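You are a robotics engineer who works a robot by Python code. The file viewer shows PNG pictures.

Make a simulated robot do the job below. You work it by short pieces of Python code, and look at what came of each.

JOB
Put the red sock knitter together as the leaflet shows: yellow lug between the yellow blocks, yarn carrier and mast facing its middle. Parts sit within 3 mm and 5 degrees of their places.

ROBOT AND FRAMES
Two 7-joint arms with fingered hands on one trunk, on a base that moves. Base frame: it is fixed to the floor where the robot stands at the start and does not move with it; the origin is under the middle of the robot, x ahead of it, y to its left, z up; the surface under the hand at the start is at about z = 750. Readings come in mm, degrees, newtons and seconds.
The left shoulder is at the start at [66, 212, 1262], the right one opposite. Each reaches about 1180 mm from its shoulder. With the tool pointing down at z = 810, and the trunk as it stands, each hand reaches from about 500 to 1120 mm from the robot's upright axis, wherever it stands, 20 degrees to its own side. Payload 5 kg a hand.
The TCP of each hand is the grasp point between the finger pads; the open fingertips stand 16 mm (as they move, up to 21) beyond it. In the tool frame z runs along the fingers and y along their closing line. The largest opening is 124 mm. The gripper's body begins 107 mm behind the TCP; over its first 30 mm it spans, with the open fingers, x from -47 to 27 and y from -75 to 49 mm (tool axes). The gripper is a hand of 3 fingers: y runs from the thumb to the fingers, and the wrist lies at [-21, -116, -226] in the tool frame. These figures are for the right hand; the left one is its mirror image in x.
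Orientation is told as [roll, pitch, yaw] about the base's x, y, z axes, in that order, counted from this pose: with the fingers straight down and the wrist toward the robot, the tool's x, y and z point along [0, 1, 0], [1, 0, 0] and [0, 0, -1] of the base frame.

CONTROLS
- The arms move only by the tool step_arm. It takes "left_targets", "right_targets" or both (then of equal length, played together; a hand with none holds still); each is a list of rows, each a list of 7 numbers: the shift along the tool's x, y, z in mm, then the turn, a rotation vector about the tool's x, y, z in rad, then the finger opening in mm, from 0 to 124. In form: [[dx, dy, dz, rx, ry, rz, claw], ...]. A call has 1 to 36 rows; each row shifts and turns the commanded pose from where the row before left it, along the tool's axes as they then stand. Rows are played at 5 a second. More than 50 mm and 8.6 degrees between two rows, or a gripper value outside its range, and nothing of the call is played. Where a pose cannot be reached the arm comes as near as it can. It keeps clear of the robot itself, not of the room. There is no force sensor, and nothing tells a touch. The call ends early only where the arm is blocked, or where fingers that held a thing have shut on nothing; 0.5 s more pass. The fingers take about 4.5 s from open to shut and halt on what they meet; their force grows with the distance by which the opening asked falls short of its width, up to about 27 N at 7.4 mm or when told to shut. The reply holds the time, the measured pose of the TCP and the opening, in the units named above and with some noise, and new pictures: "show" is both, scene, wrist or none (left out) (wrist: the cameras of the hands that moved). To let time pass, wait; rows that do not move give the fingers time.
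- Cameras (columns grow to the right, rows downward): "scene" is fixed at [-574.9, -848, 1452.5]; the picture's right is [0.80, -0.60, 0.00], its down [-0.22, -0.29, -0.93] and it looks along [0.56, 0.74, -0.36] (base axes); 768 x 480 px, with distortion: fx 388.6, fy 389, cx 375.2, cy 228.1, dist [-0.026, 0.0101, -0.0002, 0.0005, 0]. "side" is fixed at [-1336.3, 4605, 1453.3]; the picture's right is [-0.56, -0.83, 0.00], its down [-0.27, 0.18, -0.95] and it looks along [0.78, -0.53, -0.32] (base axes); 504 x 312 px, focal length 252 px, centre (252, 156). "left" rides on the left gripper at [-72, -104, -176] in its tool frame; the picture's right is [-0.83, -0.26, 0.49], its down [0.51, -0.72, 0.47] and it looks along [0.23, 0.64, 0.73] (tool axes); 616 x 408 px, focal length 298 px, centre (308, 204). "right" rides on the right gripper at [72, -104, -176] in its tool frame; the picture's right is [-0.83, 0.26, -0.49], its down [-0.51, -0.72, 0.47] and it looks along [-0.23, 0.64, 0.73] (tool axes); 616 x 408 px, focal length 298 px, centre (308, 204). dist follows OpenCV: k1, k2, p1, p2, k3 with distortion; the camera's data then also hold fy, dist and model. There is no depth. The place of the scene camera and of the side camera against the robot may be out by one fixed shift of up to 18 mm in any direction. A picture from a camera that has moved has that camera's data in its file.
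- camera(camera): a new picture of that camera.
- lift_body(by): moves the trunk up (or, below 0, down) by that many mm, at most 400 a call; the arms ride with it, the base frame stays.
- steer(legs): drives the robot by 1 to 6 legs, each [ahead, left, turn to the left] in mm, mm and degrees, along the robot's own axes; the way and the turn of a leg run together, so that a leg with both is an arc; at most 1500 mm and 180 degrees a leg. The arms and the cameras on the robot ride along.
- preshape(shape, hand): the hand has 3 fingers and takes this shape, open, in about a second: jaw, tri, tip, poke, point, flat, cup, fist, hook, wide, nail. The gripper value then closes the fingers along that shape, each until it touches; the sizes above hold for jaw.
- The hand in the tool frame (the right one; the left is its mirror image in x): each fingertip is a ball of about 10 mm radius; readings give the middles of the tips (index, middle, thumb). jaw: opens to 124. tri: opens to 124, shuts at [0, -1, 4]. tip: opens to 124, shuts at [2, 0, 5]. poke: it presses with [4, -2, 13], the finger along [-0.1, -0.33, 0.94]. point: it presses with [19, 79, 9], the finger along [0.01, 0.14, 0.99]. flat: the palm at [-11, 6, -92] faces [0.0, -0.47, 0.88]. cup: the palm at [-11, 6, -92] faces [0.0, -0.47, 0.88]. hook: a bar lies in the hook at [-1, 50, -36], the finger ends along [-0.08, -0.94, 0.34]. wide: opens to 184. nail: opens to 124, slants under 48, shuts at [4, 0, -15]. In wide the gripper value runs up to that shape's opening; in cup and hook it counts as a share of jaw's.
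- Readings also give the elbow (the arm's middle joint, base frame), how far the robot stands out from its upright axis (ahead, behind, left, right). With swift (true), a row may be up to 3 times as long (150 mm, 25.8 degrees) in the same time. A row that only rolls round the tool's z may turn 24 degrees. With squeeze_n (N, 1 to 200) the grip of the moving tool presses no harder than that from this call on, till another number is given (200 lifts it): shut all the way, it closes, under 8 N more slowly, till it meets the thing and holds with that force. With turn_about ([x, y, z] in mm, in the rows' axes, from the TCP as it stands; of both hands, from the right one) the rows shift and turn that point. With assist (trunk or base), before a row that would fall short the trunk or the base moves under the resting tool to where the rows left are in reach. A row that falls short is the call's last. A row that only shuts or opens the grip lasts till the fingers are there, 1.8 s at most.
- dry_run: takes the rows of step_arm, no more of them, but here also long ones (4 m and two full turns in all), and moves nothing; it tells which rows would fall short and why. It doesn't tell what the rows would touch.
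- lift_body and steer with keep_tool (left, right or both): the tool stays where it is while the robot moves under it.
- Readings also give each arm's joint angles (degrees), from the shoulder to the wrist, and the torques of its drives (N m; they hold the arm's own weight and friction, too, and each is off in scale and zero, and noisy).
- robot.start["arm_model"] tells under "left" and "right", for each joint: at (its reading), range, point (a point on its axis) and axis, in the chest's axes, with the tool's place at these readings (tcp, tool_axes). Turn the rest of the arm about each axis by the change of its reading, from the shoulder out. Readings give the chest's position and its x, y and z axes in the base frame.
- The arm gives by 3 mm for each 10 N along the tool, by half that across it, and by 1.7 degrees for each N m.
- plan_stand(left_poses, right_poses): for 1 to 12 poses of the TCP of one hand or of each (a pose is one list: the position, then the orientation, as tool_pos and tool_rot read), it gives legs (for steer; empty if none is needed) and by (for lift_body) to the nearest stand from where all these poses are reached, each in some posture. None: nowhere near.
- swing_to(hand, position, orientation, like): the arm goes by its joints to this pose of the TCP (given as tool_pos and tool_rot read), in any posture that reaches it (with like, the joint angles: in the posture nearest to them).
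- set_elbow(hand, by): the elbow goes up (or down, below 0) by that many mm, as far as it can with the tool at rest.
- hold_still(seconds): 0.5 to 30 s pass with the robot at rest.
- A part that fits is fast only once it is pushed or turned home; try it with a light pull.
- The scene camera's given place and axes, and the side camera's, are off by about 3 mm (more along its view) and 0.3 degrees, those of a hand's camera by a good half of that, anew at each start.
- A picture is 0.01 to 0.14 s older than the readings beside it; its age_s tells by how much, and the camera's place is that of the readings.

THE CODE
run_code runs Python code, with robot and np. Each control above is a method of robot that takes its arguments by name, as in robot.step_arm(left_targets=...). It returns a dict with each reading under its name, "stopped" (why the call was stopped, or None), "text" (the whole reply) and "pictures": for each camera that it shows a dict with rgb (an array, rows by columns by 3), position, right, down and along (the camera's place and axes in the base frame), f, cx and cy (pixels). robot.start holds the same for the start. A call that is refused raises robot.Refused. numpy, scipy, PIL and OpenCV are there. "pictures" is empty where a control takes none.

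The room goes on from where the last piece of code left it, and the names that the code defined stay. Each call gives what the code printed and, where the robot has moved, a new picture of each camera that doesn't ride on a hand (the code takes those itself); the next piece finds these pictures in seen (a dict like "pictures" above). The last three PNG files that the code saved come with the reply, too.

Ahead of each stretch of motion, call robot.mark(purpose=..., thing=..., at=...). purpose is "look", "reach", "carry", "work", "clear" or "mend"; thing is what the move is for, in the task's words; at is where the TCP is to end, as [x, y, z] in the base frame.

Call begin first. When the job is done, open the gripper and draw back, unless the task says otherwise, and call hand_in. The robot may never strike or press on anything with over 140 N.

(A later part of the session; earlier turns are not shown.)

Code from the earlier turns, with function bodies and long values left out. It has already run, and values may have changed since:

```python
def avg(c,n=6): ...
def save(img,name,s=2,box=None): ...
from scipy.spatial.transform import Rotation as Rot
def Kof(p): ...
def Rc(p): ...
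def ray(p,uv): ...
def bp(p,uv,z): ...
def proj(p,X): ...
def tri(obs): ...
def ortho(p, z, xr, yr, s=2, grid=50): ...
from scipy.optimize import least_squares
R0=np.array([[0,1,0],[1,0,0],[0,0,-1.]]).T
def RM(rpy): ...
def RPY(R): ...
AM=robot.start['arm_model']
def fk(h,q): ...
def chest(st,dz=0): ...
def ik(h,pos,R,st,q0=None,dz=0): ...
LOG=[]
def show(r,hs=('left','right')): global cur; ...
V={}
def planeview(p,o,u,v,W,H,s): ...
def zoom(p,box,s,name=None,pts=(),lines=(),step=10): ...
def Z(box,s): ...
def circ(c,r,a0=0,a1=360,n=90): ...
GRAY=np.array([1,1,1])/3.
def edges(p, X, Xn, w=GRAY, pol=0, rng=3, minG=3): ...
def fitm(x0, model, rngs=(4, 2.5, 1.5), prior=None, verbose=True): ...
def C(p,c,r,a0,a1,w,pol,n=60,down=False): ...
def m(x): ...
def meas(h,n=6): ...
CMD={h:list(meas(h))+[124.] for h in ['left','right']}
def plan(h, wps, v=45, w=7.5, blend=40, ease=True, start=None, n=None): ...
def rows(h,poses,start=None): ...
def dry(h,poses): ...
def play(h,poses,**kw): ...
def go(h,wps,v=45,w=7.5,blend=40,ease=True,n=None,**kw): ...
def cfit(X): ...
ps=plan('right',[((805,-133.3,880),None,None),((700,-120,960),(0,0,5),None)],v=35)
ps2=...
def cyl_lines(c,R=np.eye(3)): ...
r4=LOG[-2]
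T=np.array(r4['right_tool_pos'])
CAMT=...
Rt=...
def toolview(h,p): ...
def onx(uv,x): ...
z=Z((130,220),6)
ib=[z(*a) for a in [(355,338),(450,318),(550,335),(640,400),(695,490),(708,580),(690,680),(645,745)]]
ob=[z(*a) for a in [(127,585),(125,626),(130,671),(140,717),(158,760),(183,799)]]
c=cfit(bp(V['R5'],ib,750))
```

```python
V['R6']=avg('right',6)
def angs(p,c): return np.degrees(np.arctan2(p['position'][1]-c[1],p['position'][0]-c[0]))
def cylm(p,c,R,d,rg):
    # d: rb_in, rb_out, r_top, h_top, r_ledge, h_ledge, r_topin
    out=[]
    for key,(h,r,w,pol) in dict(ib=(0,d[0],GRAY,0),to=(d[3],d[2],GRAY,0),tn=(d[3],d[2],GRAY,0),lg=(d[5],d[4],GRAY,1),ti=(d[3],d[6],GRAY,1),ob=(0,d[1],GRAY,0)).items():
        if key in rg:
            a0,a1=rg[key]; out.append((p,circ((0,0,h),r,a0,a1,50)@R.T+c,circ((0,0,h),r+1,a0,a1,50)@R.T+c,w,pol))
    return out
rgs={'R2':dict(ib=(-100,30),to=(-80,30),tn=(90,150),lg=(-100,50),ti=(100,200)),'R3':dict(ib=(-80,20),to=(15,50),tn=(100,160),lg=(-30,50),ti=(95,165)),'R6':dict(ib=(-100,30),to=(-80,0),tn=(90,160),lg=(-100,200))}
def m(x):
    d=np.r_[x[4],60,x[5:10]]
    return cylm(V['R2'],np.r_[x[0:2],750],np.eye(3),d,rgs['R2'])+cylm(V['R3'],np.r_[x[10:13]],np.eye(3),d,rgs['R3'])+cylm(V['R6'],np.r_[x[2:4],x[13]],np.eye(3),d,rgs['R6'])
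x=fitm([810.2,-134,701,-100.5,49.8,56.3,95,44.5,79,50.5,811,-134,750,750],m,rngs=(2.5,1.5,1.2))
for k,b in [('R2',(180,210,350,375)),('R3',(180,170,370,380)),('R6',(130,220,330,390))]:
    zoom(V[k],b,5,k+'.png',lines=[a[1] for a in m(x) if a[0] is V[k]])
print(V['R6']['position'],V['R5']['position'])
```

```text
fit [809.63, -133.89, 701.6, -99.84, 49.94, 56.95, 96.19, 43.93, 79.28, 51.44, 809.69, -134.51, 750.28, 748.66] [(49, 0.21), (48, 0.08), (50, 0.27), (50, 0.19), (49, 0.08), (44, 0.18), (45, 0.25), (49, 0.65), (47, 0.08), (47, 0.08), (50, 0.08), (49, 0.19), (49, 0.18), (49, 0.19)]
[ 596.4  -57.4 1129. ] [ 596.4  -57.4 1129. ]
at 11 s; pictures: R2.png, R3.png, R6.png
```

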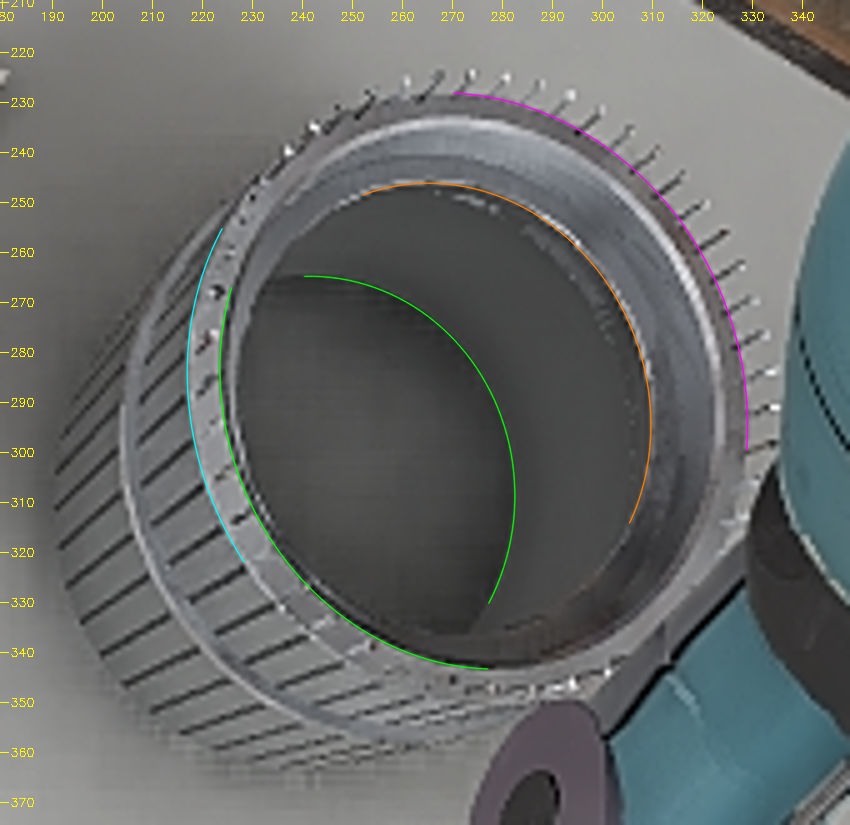

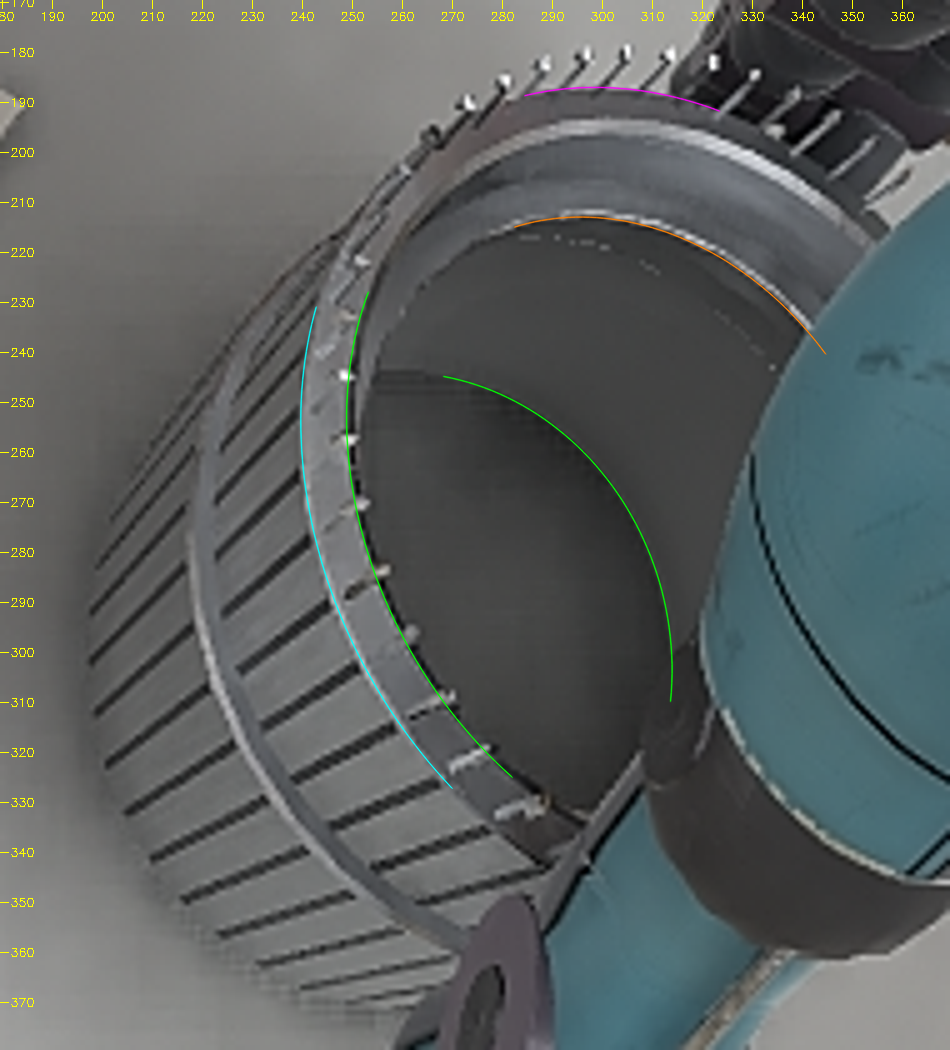

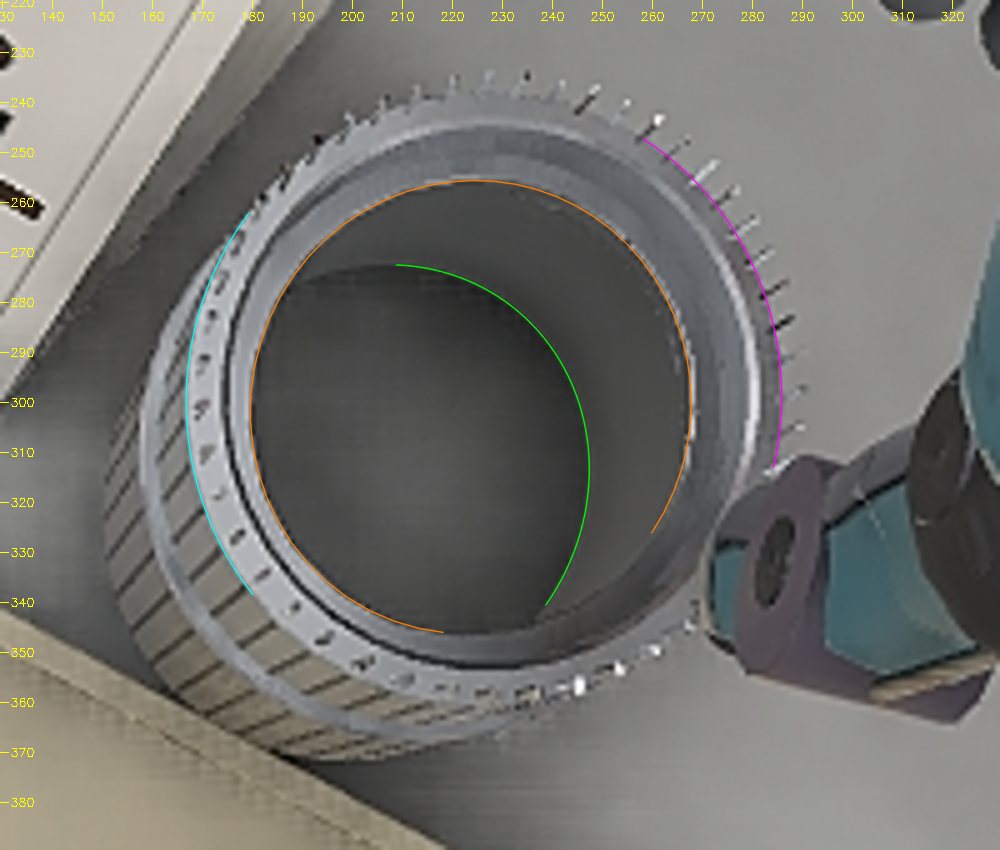

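```python
DC=np.r_[x[4],60,x[5:10]]
def cyl_in_hand(k,x0,rg=None,name=None,rngs=(4,2.5,1.5)):
    p=toolview('right',V[k]); rg=rg or dict(ib=(-80,20),to=(15,50),tn=(100,160),lg=(-30,50),ti=(95,165),ob=(85,150))
    def m(x): return cylm(p,x[:3],Rot.from_rotvec(np.radians([x[3],x[4],0])).as_matrix()@R0.T,DC,rg)
    x=fitm(x0,m,rngs=rngs)
    Rr_=Rot.from_rotvec(np.radians([x[3],x[4],0])).as_matrix()@R0.T
    print(k,'top centre',x[:3]+Rr_@[0,0,96.2])
    if name: zoom(p,(170,160,390,400),4,name,lines=[a[1] for a in m(x)])
    return x
cyl_in_hand('R3',[0,-1,78,0,0],name='a.png');cyl_in_hand('R4',[0,2,78,0,0],name='b.png')
```

```text
fit [-1.07, -0.59, 78.98, -0.07, 0.05] [(45, 0.2), (44, 0.19), (50, 0.6), (46, 0.12), (46, 0.1), (29, 0.76)]
R3 top centre [ -1.1  -0.7 -17.2]
fit [-1.26, 2.76, 79.56, -0.27, 0.08] [(46, 0.24), (43, 0.19), (48, 0.51), (47, 0.11), (45, 0.14), (29, 0.63)]
R4 top centre [ -1.4   2.3 -16.6]
at 11 s; pictures: a.png, b.png
```

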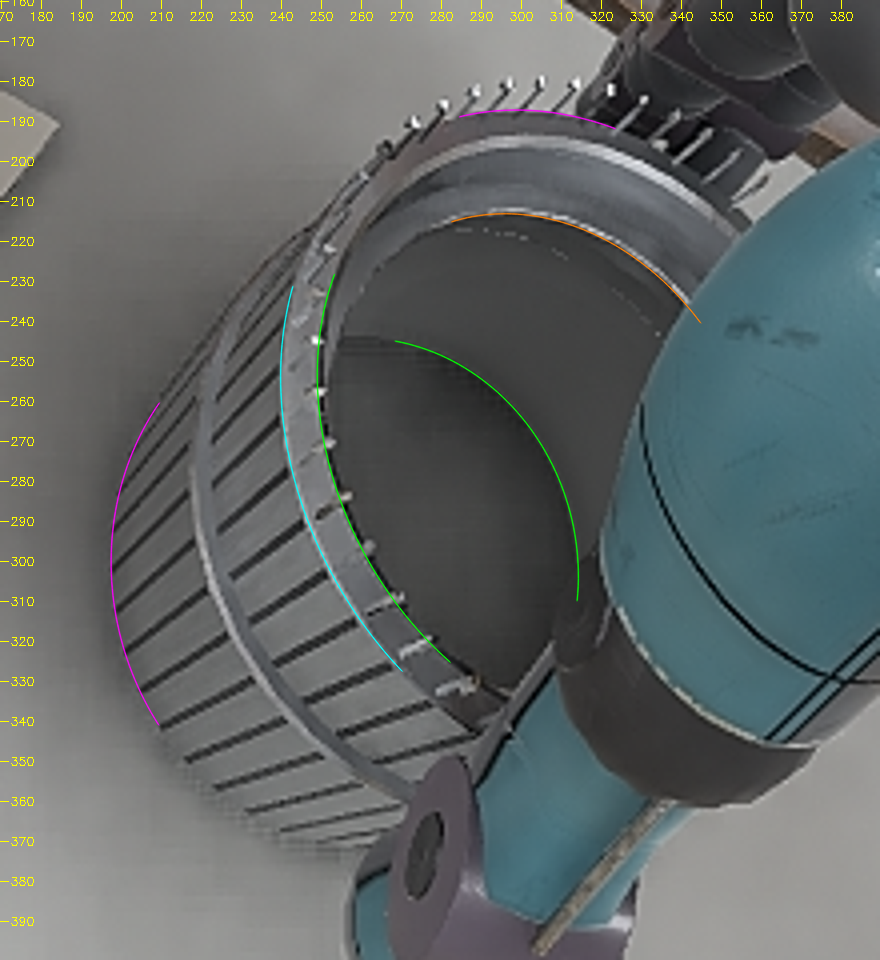

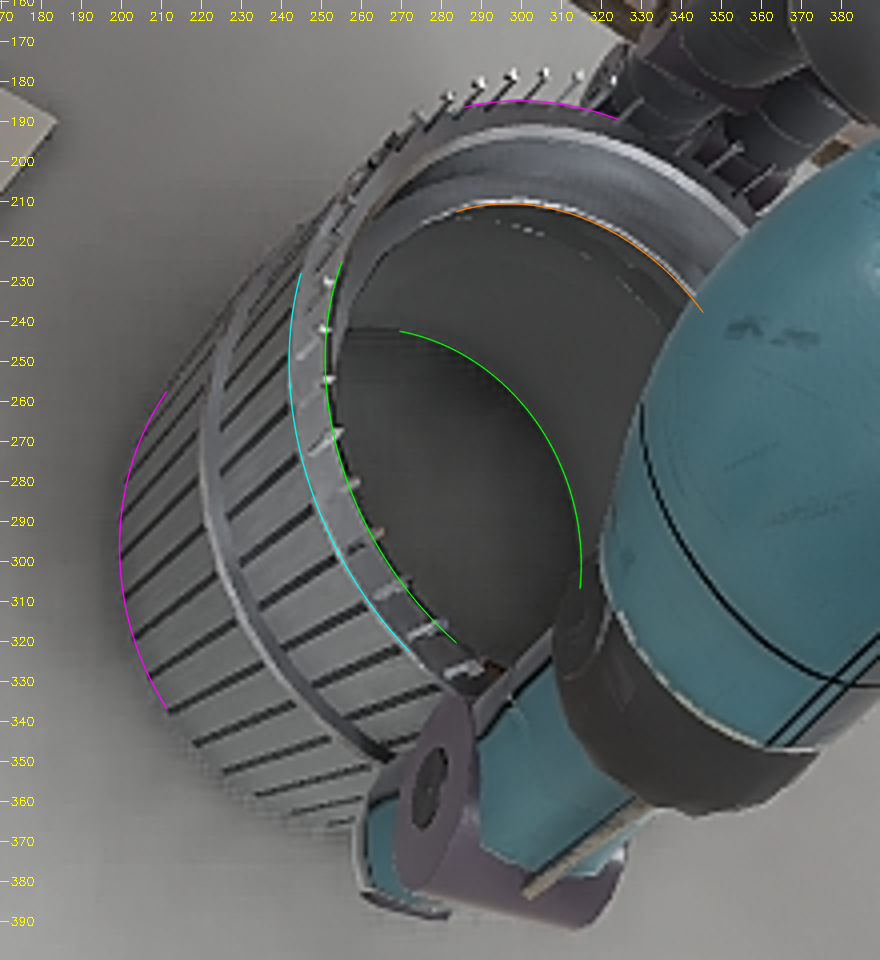

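```python
robot.mark(purpose='mend',thing='needle cylinder',at=[701,-98,838])
ps=plan('right',[((701.2,-98.2,885),(0,0,5),136)],v=14,n=7)
ps=[(p,R,136.) for p,R,w in ps]
ps+=plan('right',[((701.2,-98.2,838),None,136)],start=ps[-1],n=4)
play('right',ps)
V['R7']=avg('right',4)
cyl_in_hand('R7',[-1.5,0.5,88,0,0],name='a.png')
```

```text
t 13.4 stopped None base [-204.5, 81.1, 0.0] chest [-156.6, 79.3, 1270.5]
right [701.3, -97.2, 837.1] [-0.4, -0.2, 4.9] w 135.2 q [69.4, 23.8, -35.0, 79.8, 27.2, -72.2, 22.9] el [194.2, -308.4, 962.9] 
   tau [38.9, 9.8, 12.15, 13.94, 0.16, 2.18, 0.48] tips [[8.2, 76.9, 1.1], [-15.5, 77.7, 1.1], [0.3, -77.9, -0.8]]
   err [ 0.1  1.  -0.9] [-0.4 -0.2 -0.1]
fit [-2.35, 1.89, 87.41, 0.12, 0.35] [(48, 0.14), (40, 0.22), (50, 0.5), (45, 0.15), (46, 0.29), (41, 0.48)]
R7 top centre [-2.9  2.1 -8.8]
at 13 s; pictures: scene, side, a.png
```

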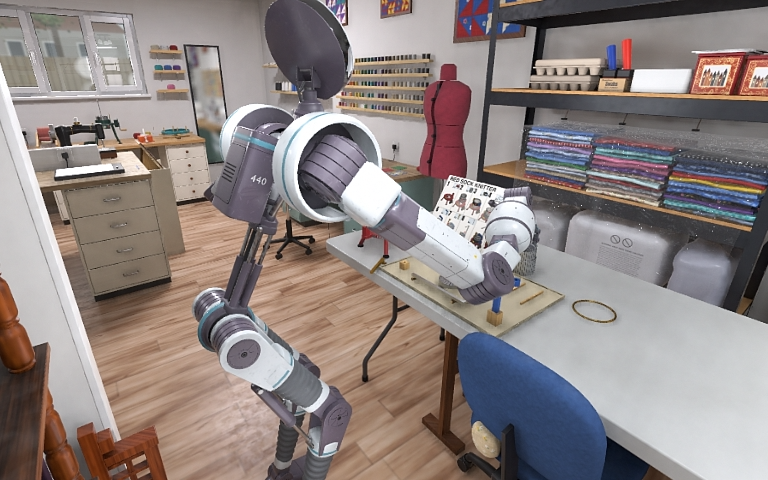

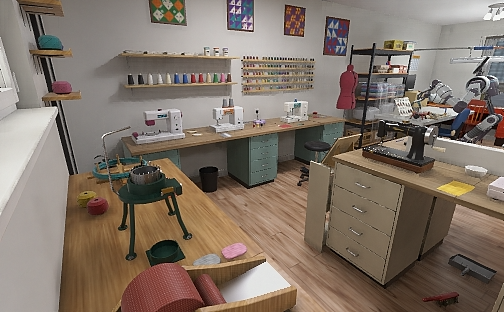

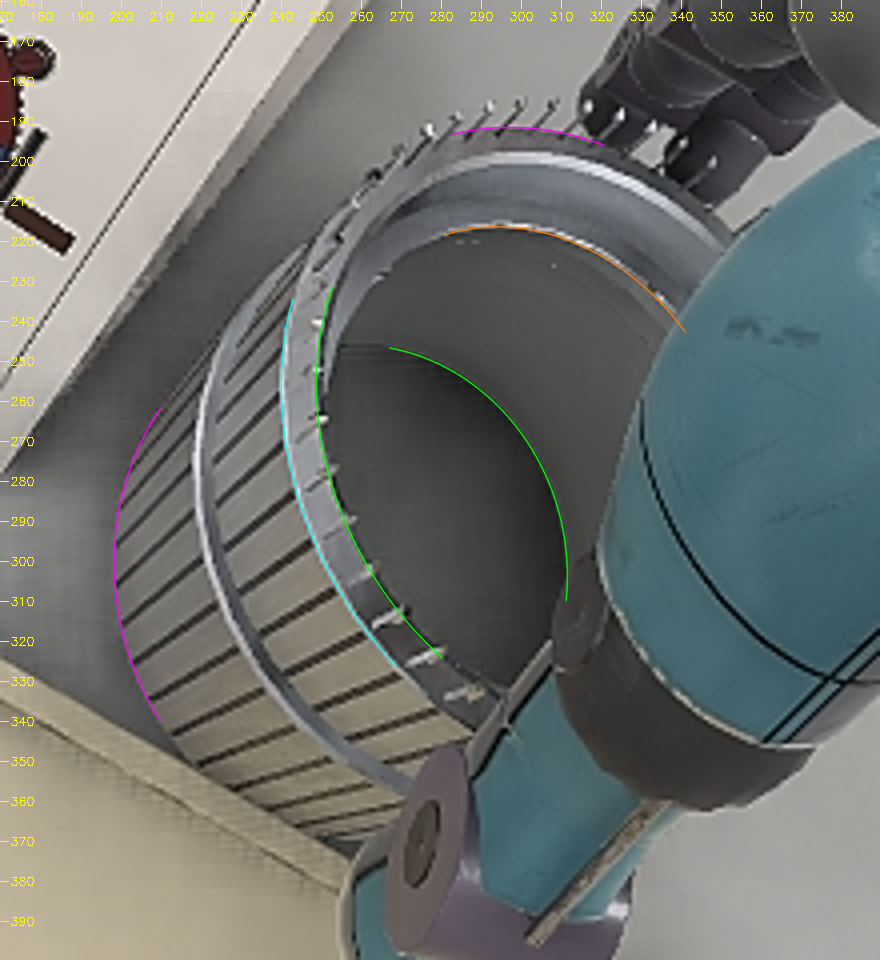

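```python
def grip(h,w,**kw): return play(h,[(CMD[h][0],CMD[h][1],float(w))],**kw)
r=grip('right',0); print(r['text'][-300:])
V['R8']=avg('right',4)
cyl_in_hand('R8',[-2,2,88,0,0],name='a.png')
```

```text
t 15.3 stopped None base [-204.6, 81.1, 0.0] chest [-156.9, 80.0, 1271.5]
right [699.3, -97.1, 838.7] [-0.3, -0.4, 4.9] w 110.3 q [69.4, 23.8, -35.0, 80.0, 27.2, -72.2, 22.9] el [193.9, -307.2, 960.2] 
   tau [37.62, 10.06, 11.81, 13.64, 0.18, 2.1, 0.41] tips [[8.7, 69.7, 4.2], [-16.7, 62.5, 5.8], [-0.4, -68.6, 3.3]]
   err [-1.9  1.1  0.7] [-0.3 -0.4 -0.1]
ow a turn about the tool's z of: [130.0, -100.0]
trunk travel left (down, up): [-455.0, 109.0]
robot x, y, heading: [-204.6, 81.1, 0.0]
stands out: [1000.0, 260.0, 711.0, 480.0]
chest position: [-156.9, 80.0, 1271.5]
chest axes: [[0.9052, 0.0001, -0.4251], [-0.0001, 1.0, 0.0], [0.4251, 0.0, 0.9052]]
fit [-2.62, 2.04, 88.41, 0.3, 0.29] [(44, 0.12), (42, 0.25), (49, 0.51), (47, 0.16), (47, 0.3), (42, 0.35)]
R8 top centre [-3.1  2.6 -7.8]
at 15 s; pictures: scene, side, a.png
```

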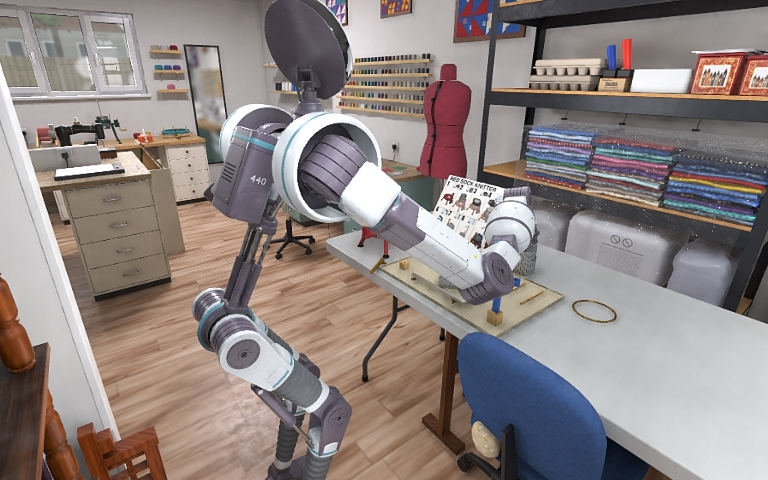

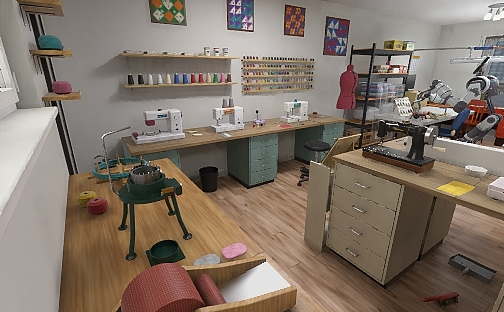

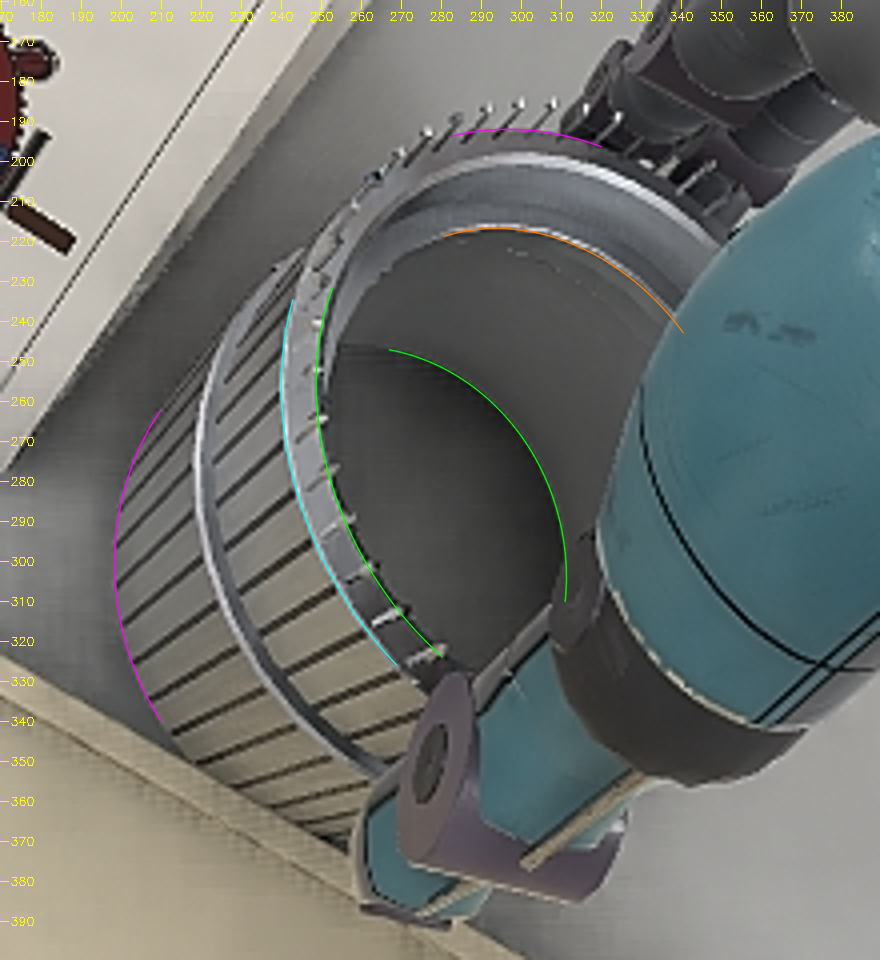

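```python
go('right',[((702.5,-98.2,852),None,None)],n=3)
V['R9']=avg('right',4)
cyl_in_hand('R9',[-2,2,88,0,0],name='a.png')
r=robot.hold_still(seconds=1.0); show(r,['right'])
V['R10']=avg('right',4)
cyl_in_hand('R10',[-2,2,88,0,0],name='b.png')
```

```text
t 16.3 stopped None base [-204.5, 81.1, 0.0] chest [-156.2, 79.1, 1270.6]
right [703.3, -97.8, 849.2] [-0.3, -0.3, 4.9] w 110.0 q [70.1, 23.9, -34.7, 80.3, 27.5, -73.1, 22.8] el [196.1, -307.3, 965.1] 
   tau [45.54, 9.69, 12.86, 14.94, 0.27, 2.46, 0.63] tips [[10.2, 66.8, 4.3], [-16.4, 62.1, 5.3], [0.0, -67.3, 2.9]]
   err [ 0.8  0.4 -2.8] [-0.3 -0.3 -0.1]
fit [-3.12, -0.58, 91.56, 2.8, 0.48] [(16, 0.62), (40, 0.26), (45, 0.51), (37, 0.35), (40, 0.29), (25, 0.7)]
R9 top centre [-3.9  4.1 -4.5]
t 17.3 stopped None base [-204.5, 81.1, 0.0] chest [-155.9, 79.1, 1270.6]
right [703.8, -97.8, 849.0] [-0.3, -0.4, 4.9] w 111.6 q [70.1, 23.9, -34.7, 80.3, 27.4, -73.0, 22.8] el [196.1, -307.3, 965.1] 
   tau [43.29, 9.45, 14.37, 14.93, 0.39, 2.36, 0.77] tips [[10.3, 70.8, 3.3], [-16.8, 61.1, 4.9], [0.0, -67.9, 3.2]]
fit [-4.72, -3.11, 85.37, 2.34, -0.74] [(5, 0.6), (34, 0.69), (46, 0.68), (23, 0.76), (38, 0.3), (24, 0.75)]
R10 top centre [ -3.5   0.8 -10.7]
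at 17 s; pictures: scene, side, a.png, b.png
```

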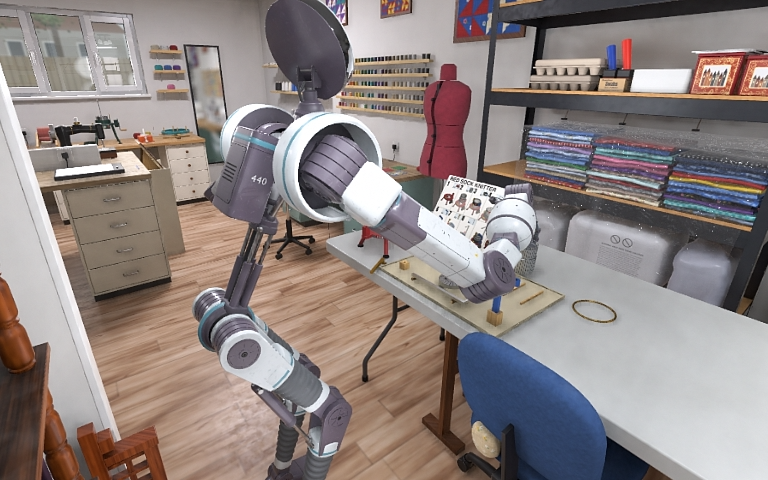

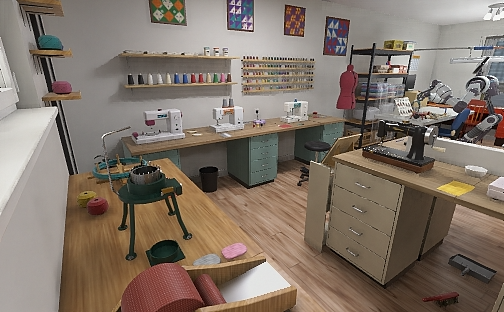

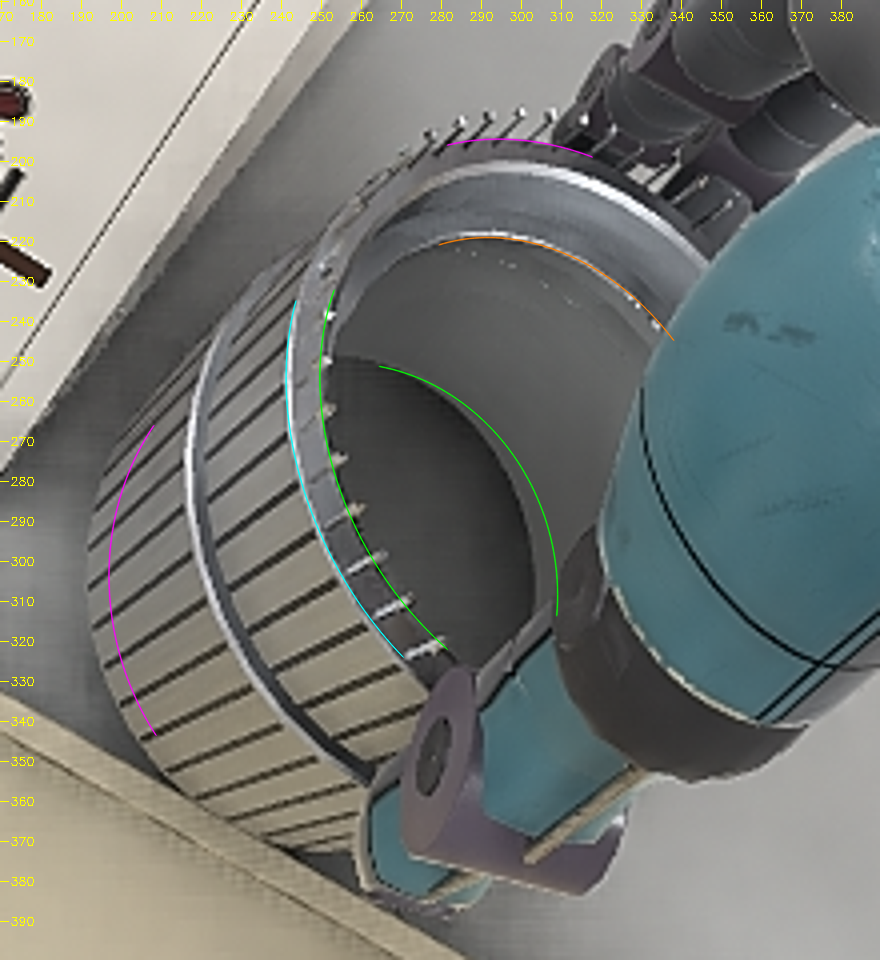

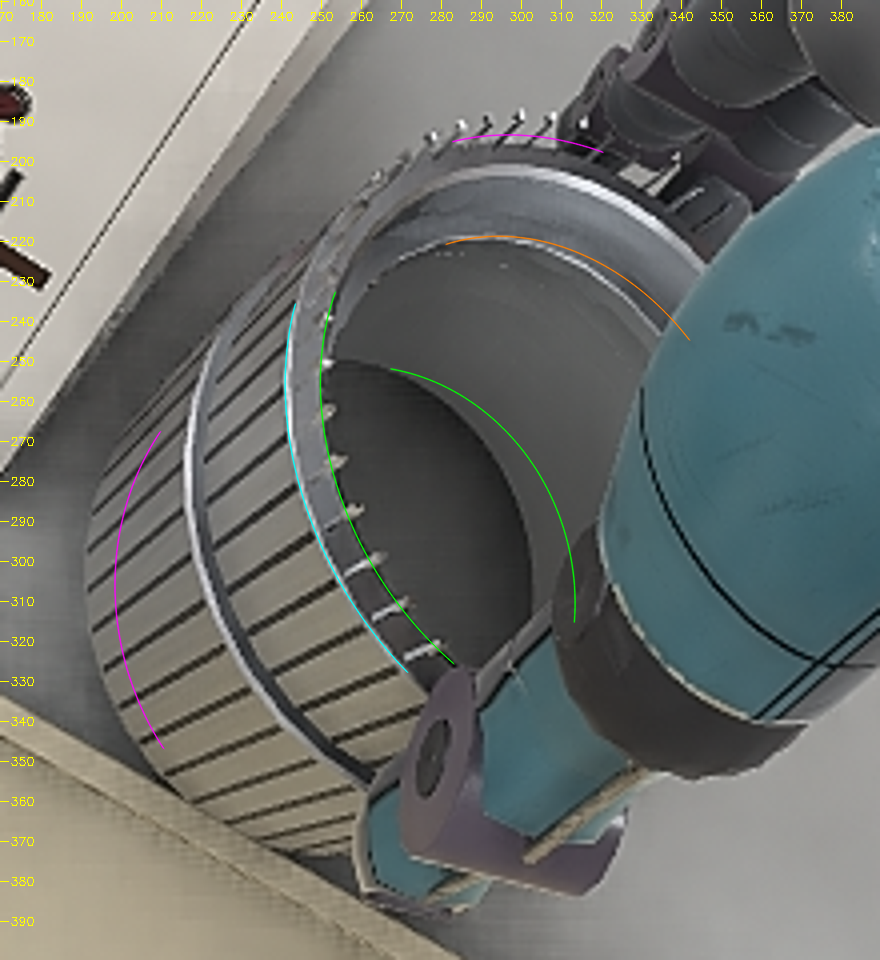

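```python
cyl_in_hand('R9',[2,-5,92,5,3],name='a.png',rngs=(5,4,2.5,1.5))
cyl_in_hand('R10',[2,-5,92,5,3],name='b.png',rngs=(5,4,2.5,1.5))
V['S10']=avg('scene',4); zoom(V['S10'],(480,190,570,300),8,'c.png')
```

```text
fit [1.83, -1.82, 91.23, 2.96, 3.23] [(50, 0.15), (42, 0.37), (48, 0.57), (45, 0.13), (42, 0.42), (42, 0.39)]
R9 top centre [-3.6  3.1 -4.7]
fit [1.79, -2.31, 91.96, 3.07, 3.3] [(50, 0.11), (44, 0.32), (49, 0.68), (49, 0.17), (39, 0.31), (40, 0.45)]
R10 top centre [-3.7  2.8 -3.9]
at 17 s; pictures: a.png, b.png, c.png
```

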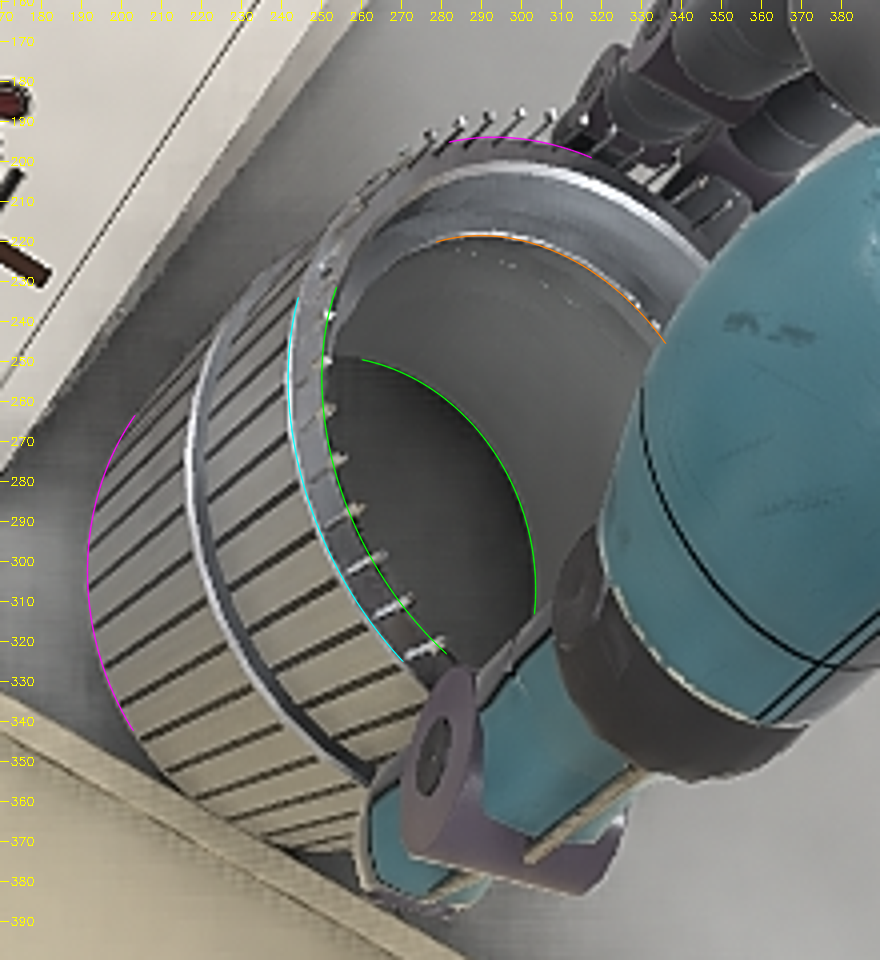

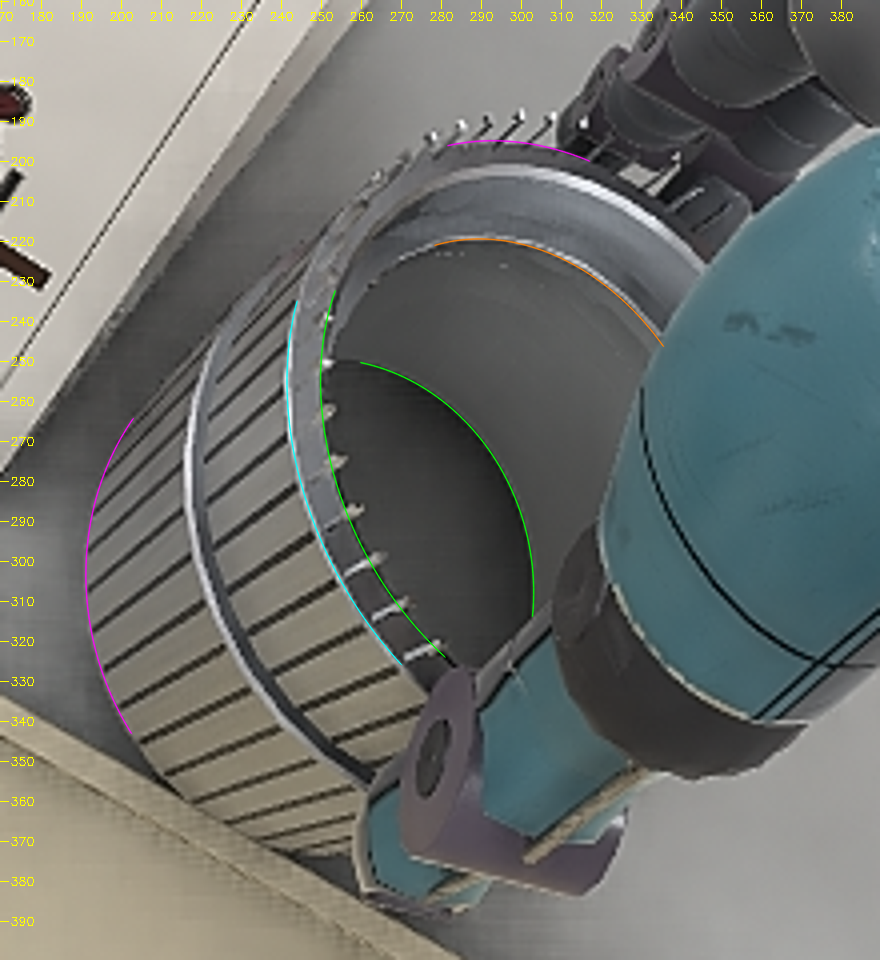

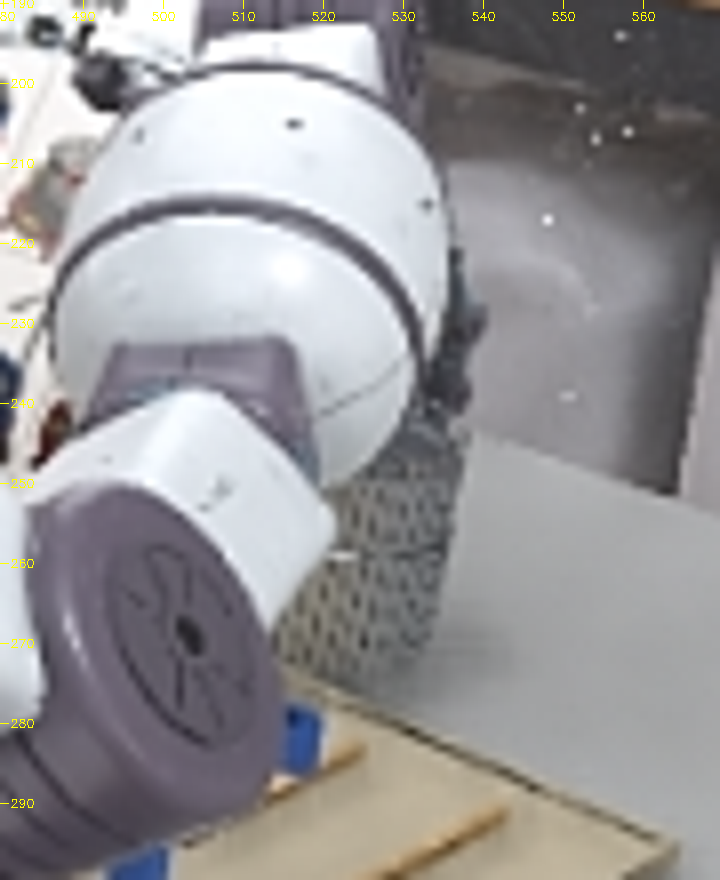

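```python
robot.mark(purpose='mend',thing='needle cylinder',at=[650,-103,810])
go('right',[((705,-98.5,840.5),None,None)],n=3)
r=robot.preshape(shape='jaw',hand='right'); show(r,['right']); CMD['right'][2]=124.
V['R11']=avg('right',4)
x=cyl_in_hand('R11',[-1,0,91,0,0],name='a.png',rngs=(5,4,2.5,1.5))
print(CMD['right'][0]+CMD['right'][1]@x[:3], np.array(cur['right_tool_pos'])+RM(cur['right_tool_rot'])@x[:3])
im=V['R3']['rgb'].astype(float).mean(2); save(((im-55)*8).clip(0,255).astype(np.uint8),'b.png',8,(240,195,350,320))
```

```text
t 18.4 stopped None base [-204.5, 81.1, 0.0] chest [-156.6, 79.5, 1270.8]
right [703.4, -97.3, 843.2] [-0.3, -0.7, 5.0] w 110.6 q [69.7, 23.7, -34.8, 79.9, 27.1, -72.1, 22.7] el [194.9, -303.0, 966.4] 
   tau [36.08, 13.0, 11.78, 9.44, -0.07, 1.15, 0.7] tips [[8.3, 67.0, 5.1], [-15.0, 61.4, 5.2], [0.0, -67.9, 3.2]]
   err [-1.6  1.2  2.7] [-0.2 -0.7 -0. ]
t 19.3 stopped None base [-204.5, 81.1, 0.0] chest [-156.5, 79.3, 1270.7]
right [702.7, -97.4, 842.8] [0.0, -0.2, 5.0] w 122.0 q [69.8, 23.7, -34.7, 79.6, 27.5, -72.4, 22.5] el [197.9, -307.0, 967.3] 
   tau [37.56, 9.22, 12.66, 10.25, 0.33, 1.42, 0.56] tips [[8.8, 73.4, 2.5], [-15.1, 71.6, 4.7], [-0.4, -75.2, 0.8]]
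fit [-5.21, 1.44, 90.11, -0.9, -2.81] [(24, 0.7), (45, 0.36), (20, 0.66), (47, 0.28), (43, 0.3), (40, 0.38)]
R11 top centre [-0.5 -0.1 -6. ]
[ 706.9 -103.6  750.4] [ 704.9 -102.4  752.7]
at 19 s; pictures: scene, side, a.png, b.png
```

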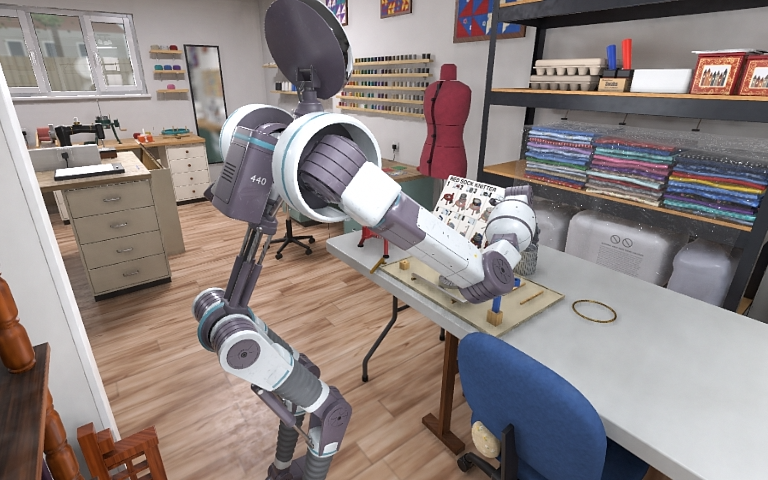

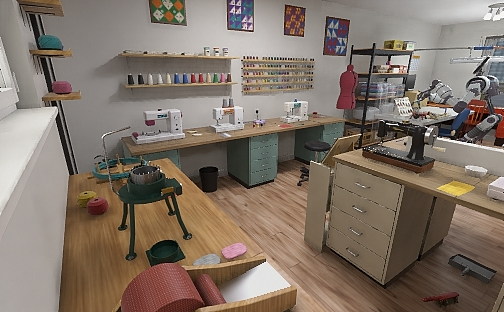

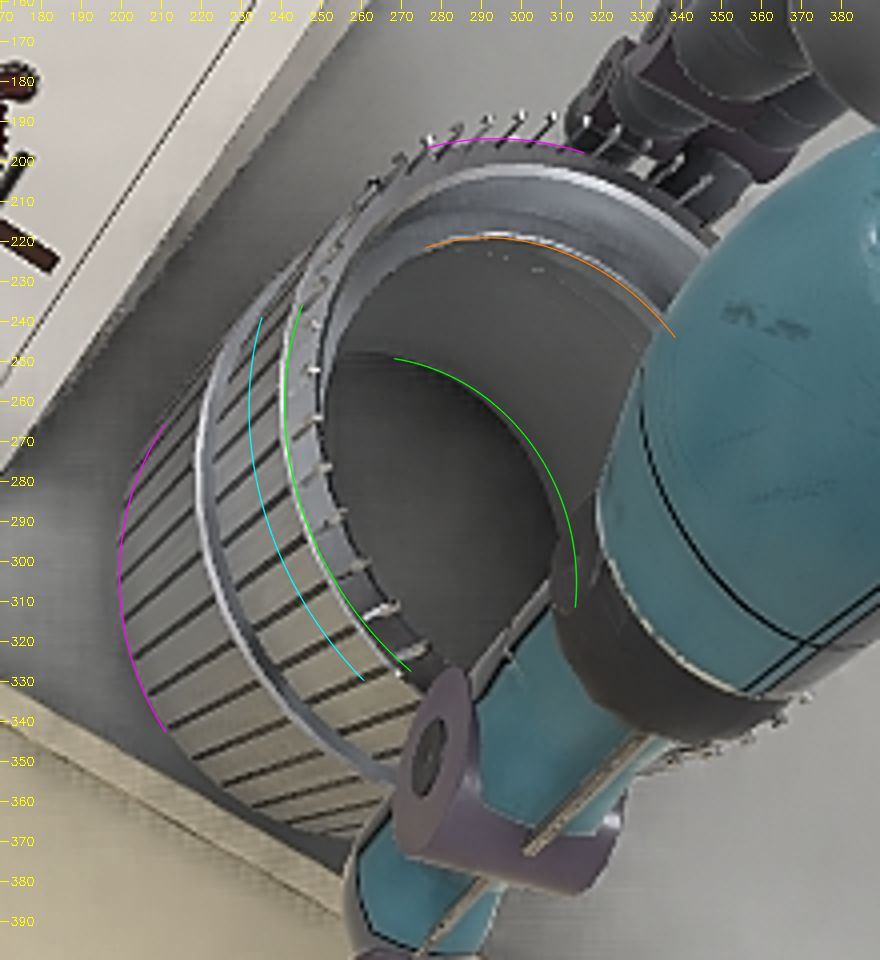

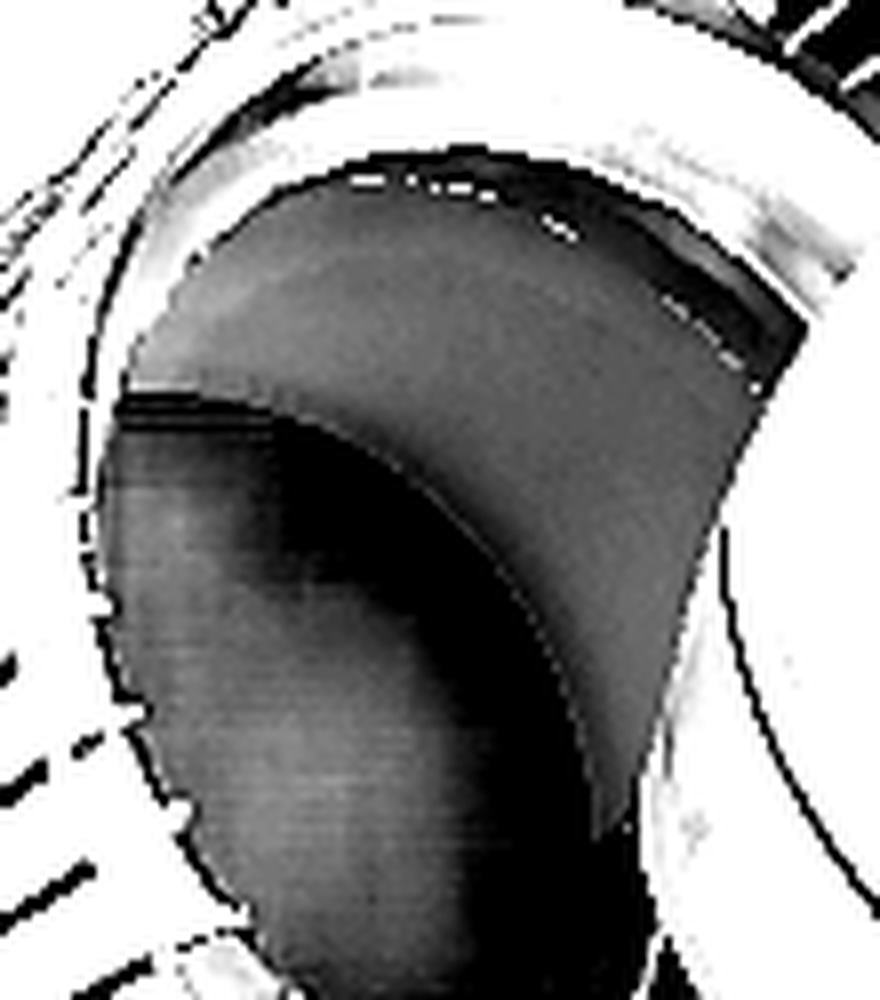

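```python
x=cyl_in_hand('R11',[-3.5,2.5,93,0,0],name='a.png',rngs=(2.5,1.5))
print(CMD['right'][0]+CMD['right'][1]@x[:3], np.array(cur['right_tool_pos'])+RM(cur['right_tool_rot'])@x[:3])
def chest_now(): return np.array(cur['chest position']),np.array(cur['chest axes']).T
def fkw(h,q):
    cp,cr=chest_now(); p,R,pts=fk(h,q); return cp+cr@p,cr@R,cp+pts@cr.T
def track(h,poses,q=None,wt=(1,1,3,1,1,1,1)):
    q=np.array(cur[h+'_joint angles'] if q is None else q,float); out=[]; rg=np.array(AM[h]['range'])
    for p,R,_ in poses:
        q0=q.copy()
        def f(q):
            a,b,_=fkw(h,q); return np.r_[a-p,Rot.from_matrix(b@R.T).as_rotvec()*300,(q-q0)*np.array(wt)*0.05]
        q=least_squares(f,np.clip(q0,rg[:,0]+2.1,rg[:,1]-2.1),bounds=(rg[:,0]+2,rg[:,1]-2),max_nfev=30).x; out.append(q)
    return out
for l in LOG[1:]:
    p,R,pts=fkw('right',l['right_joint angles']); print(p-l['right_tool_pos'],RPY(R)-l['right_tool_rot'],pts[3]-l['right_elbow'])
for o in [(0,-14,5),(0,-12,25),(0,-12,40)]:
    c=np.array([705,-100,807.])-55*np.array([np.cos(np.radians(o[2])),np.sin(np.radians(o[2])),0])
    q=track('right',plan('right',[(c,o,40)]))[-1]; print(o,q,fkw('right',q)[2][3:])
```

```text
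fit [-3.96, 2.84, 92.59, 0.27, 0.06] [(43, 0.14), (43, 0.16), (49, 0.49), (46, 0.12), (47, 0.27), (42, 0.31)]
R11 top centre [-4.1  3.3 -3.6]
[ 708.2 -102.2  747.9] [ 706.2 -101.1  750.2]
[ 0.7 -0.3 -0. ] [-0.1  0.2  0. ] [ 3.  -1.8  2.9]
[ 1.2 -1.5 -0.8] [-0.   0.1 -0. ] [ 0.9 -0.2 -1.8]
[0.9 2.2 1.7] [ 0.1 -0.1  0.2] [-0.6 -0.3  1.5]
[1.3 1.9 1.8] [-0.1 -0.   0.1] [ 0.2  2.4 -1.9]
[-0.6 -0.1  0.8] [-0.1 -0.1 -0. ] [-0.1 -1.4 -0.4]
[-0.4 -0.4 -0.1] [ 0.1  0.1 -0.1] [-0.3  1.7  0.3]
[ 1.4  0.7 -0.2] [0.1 0.2 0.1] [-0.   0.5  3. ]
[-0.3 -0.5  1.6] [ 0.1 -0.  -0.1] [ 1.2 -0.3  2.5]
[-0.3 -0.7  2.1] [ 0.  -0.1 -0.1] [ 1.2 -0.3  2.5]
[0.7 0.5 0.5] [ 0.  0. -0.] [ 0.8 -3.  -1.6]
[ 0.9 -0.9 -0.1] [-0.1  0.  -0.1] [-1.7  1.  -1.9]
(0, -14, 5) [ 56.4  30.1 -34.1  94.5  17.  -59.2  31.6] [[ 106.9 -355.1  915.2]
 [ 240.7 -297.7  924. ]
 [ 485.8 -140.6  997.8]
 [ 528.4 -136.8  963.2]]
(0, -12, 25) [ 59.8  34.5 -34.3  88.3  43.9 -51.8   2.6] [[ 116.8 -387.   945.5]
 [ 256.3 -344.6  947.4]
 [ 519.  -210.2 1003.5]
 [ 556.7 -192.7  967.4]]
(0, -12, 40) [ 63.2  34.9 -34.   80.5  64.4 -52.5 -23.7] [[ 133.8 -389.6  962.3]
 [ 277.  -362.   958.9]
 [ 553.9 -254.6 1003.6]
 [ 585.7 -227.9  967.4]]
at 19 s; pictures: a.png
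```

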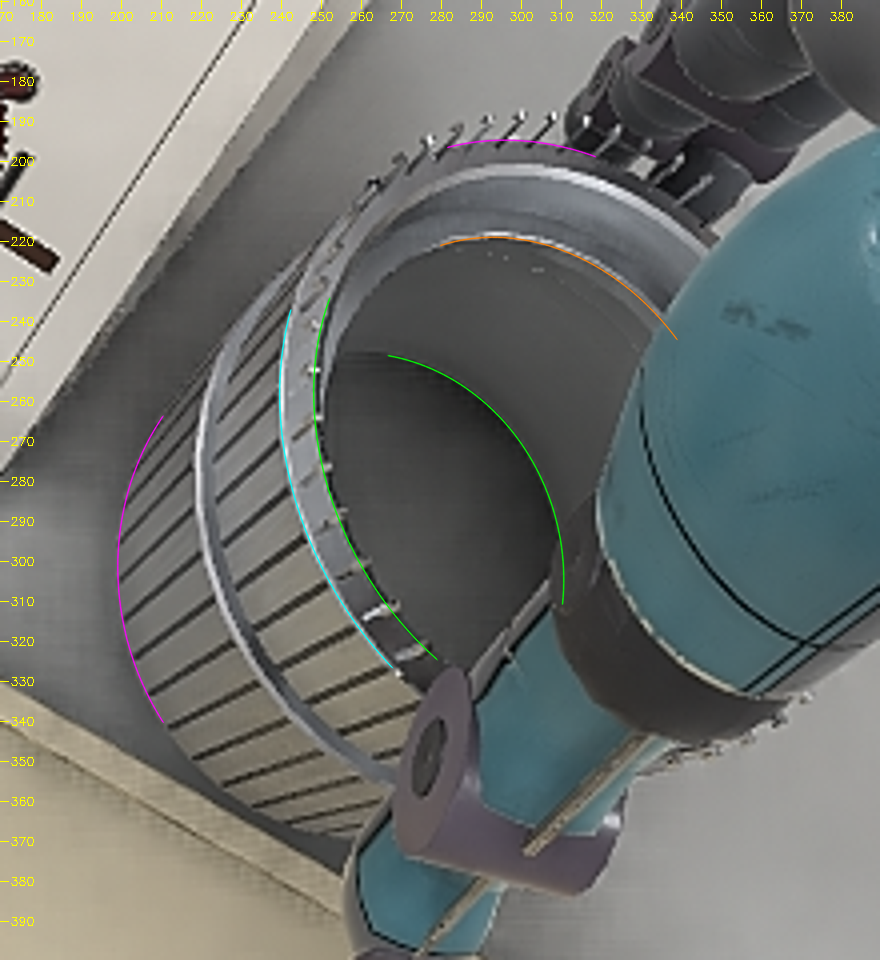

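```python
cc=np.array([706.6,-101.6,750.])
def u(a): return np.array([np.cos(np.radians(a)),np.sin(np.radians(a)),0.])
UP=np.array([0,0,1.])
o=(0,-12,22)
G=cc-55*u(22)+3.5*u(112)+57*UP; print(G)
robot.mark(purpose='mend',thing='needle cylinder',at=G.tolist())
ps=plan('right',[((704,-98.5,882),None,124)],n=3)
ps+=[(p,R,40.) for p,R,w in plan('right',[(G+78*UP,o,40)],start=ps[-1],n=8)]
dry('right',ps)
play('right',ps)
r=robot.set_elbow(hand='right',by=70); show(r,['right'])
V['R12']=avg('right',4); save(V['R12']['rgb'],'a.png',2)
```

```text
[ 654.3 -119.   807. ]
dry 11 every row is in reach
right fingertips at the last pose, as now bent (base frame): [[717.0, -83.0, 898.0], [724.0, -106.0, 896.0], [586.0, -146.0, 869.0]]
t 21.9 stopped None base [-204.5, 81.1, 0.0] chest [-157.4, 78.7, 1269.7]
right [653.0, -119.1, 885.6] [0.0, -12.3, 21.8] w 39.4 q [62.1, 34.2, -30.8, 94.6, 40.5, -60.9, 8.6] el [126.6, -383.9, 958.1] 
   tau [34.56, 15.89, 13.33, 12.19, 0.62, 2.24, 0.9] tips [[8.5, 28.6, 4.6], [-16.7, 29.0, 4.6], [0.0, -30.8, 3.6]]
   err [-1.3 -0.1  0.6] [ 0.1 -0.3 -0.2]
t 23.1 stopped None base [-204.5, 81.1, 0.0] chest [-157.9, 79.5, 1271.6]
right [653.4, -118.7, 885.4] [-0.2, -12.3, 21.7] w 41.2 q [71.4, 42.9, -48.2, 94.5, 45.0, -52.6, 19.4] el [142.9, -438.0, 1024.4] 
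   tau [33.17, 14.88, 18.84, 10.58, 0.5, 1.96, 0.69] tips [[8.5, 28.6, 4.6], [-15.5, 29.9, 4.7], [0.4, -30.6, 2.7]]
at 23 s; pictures: scene, side, a.png
```

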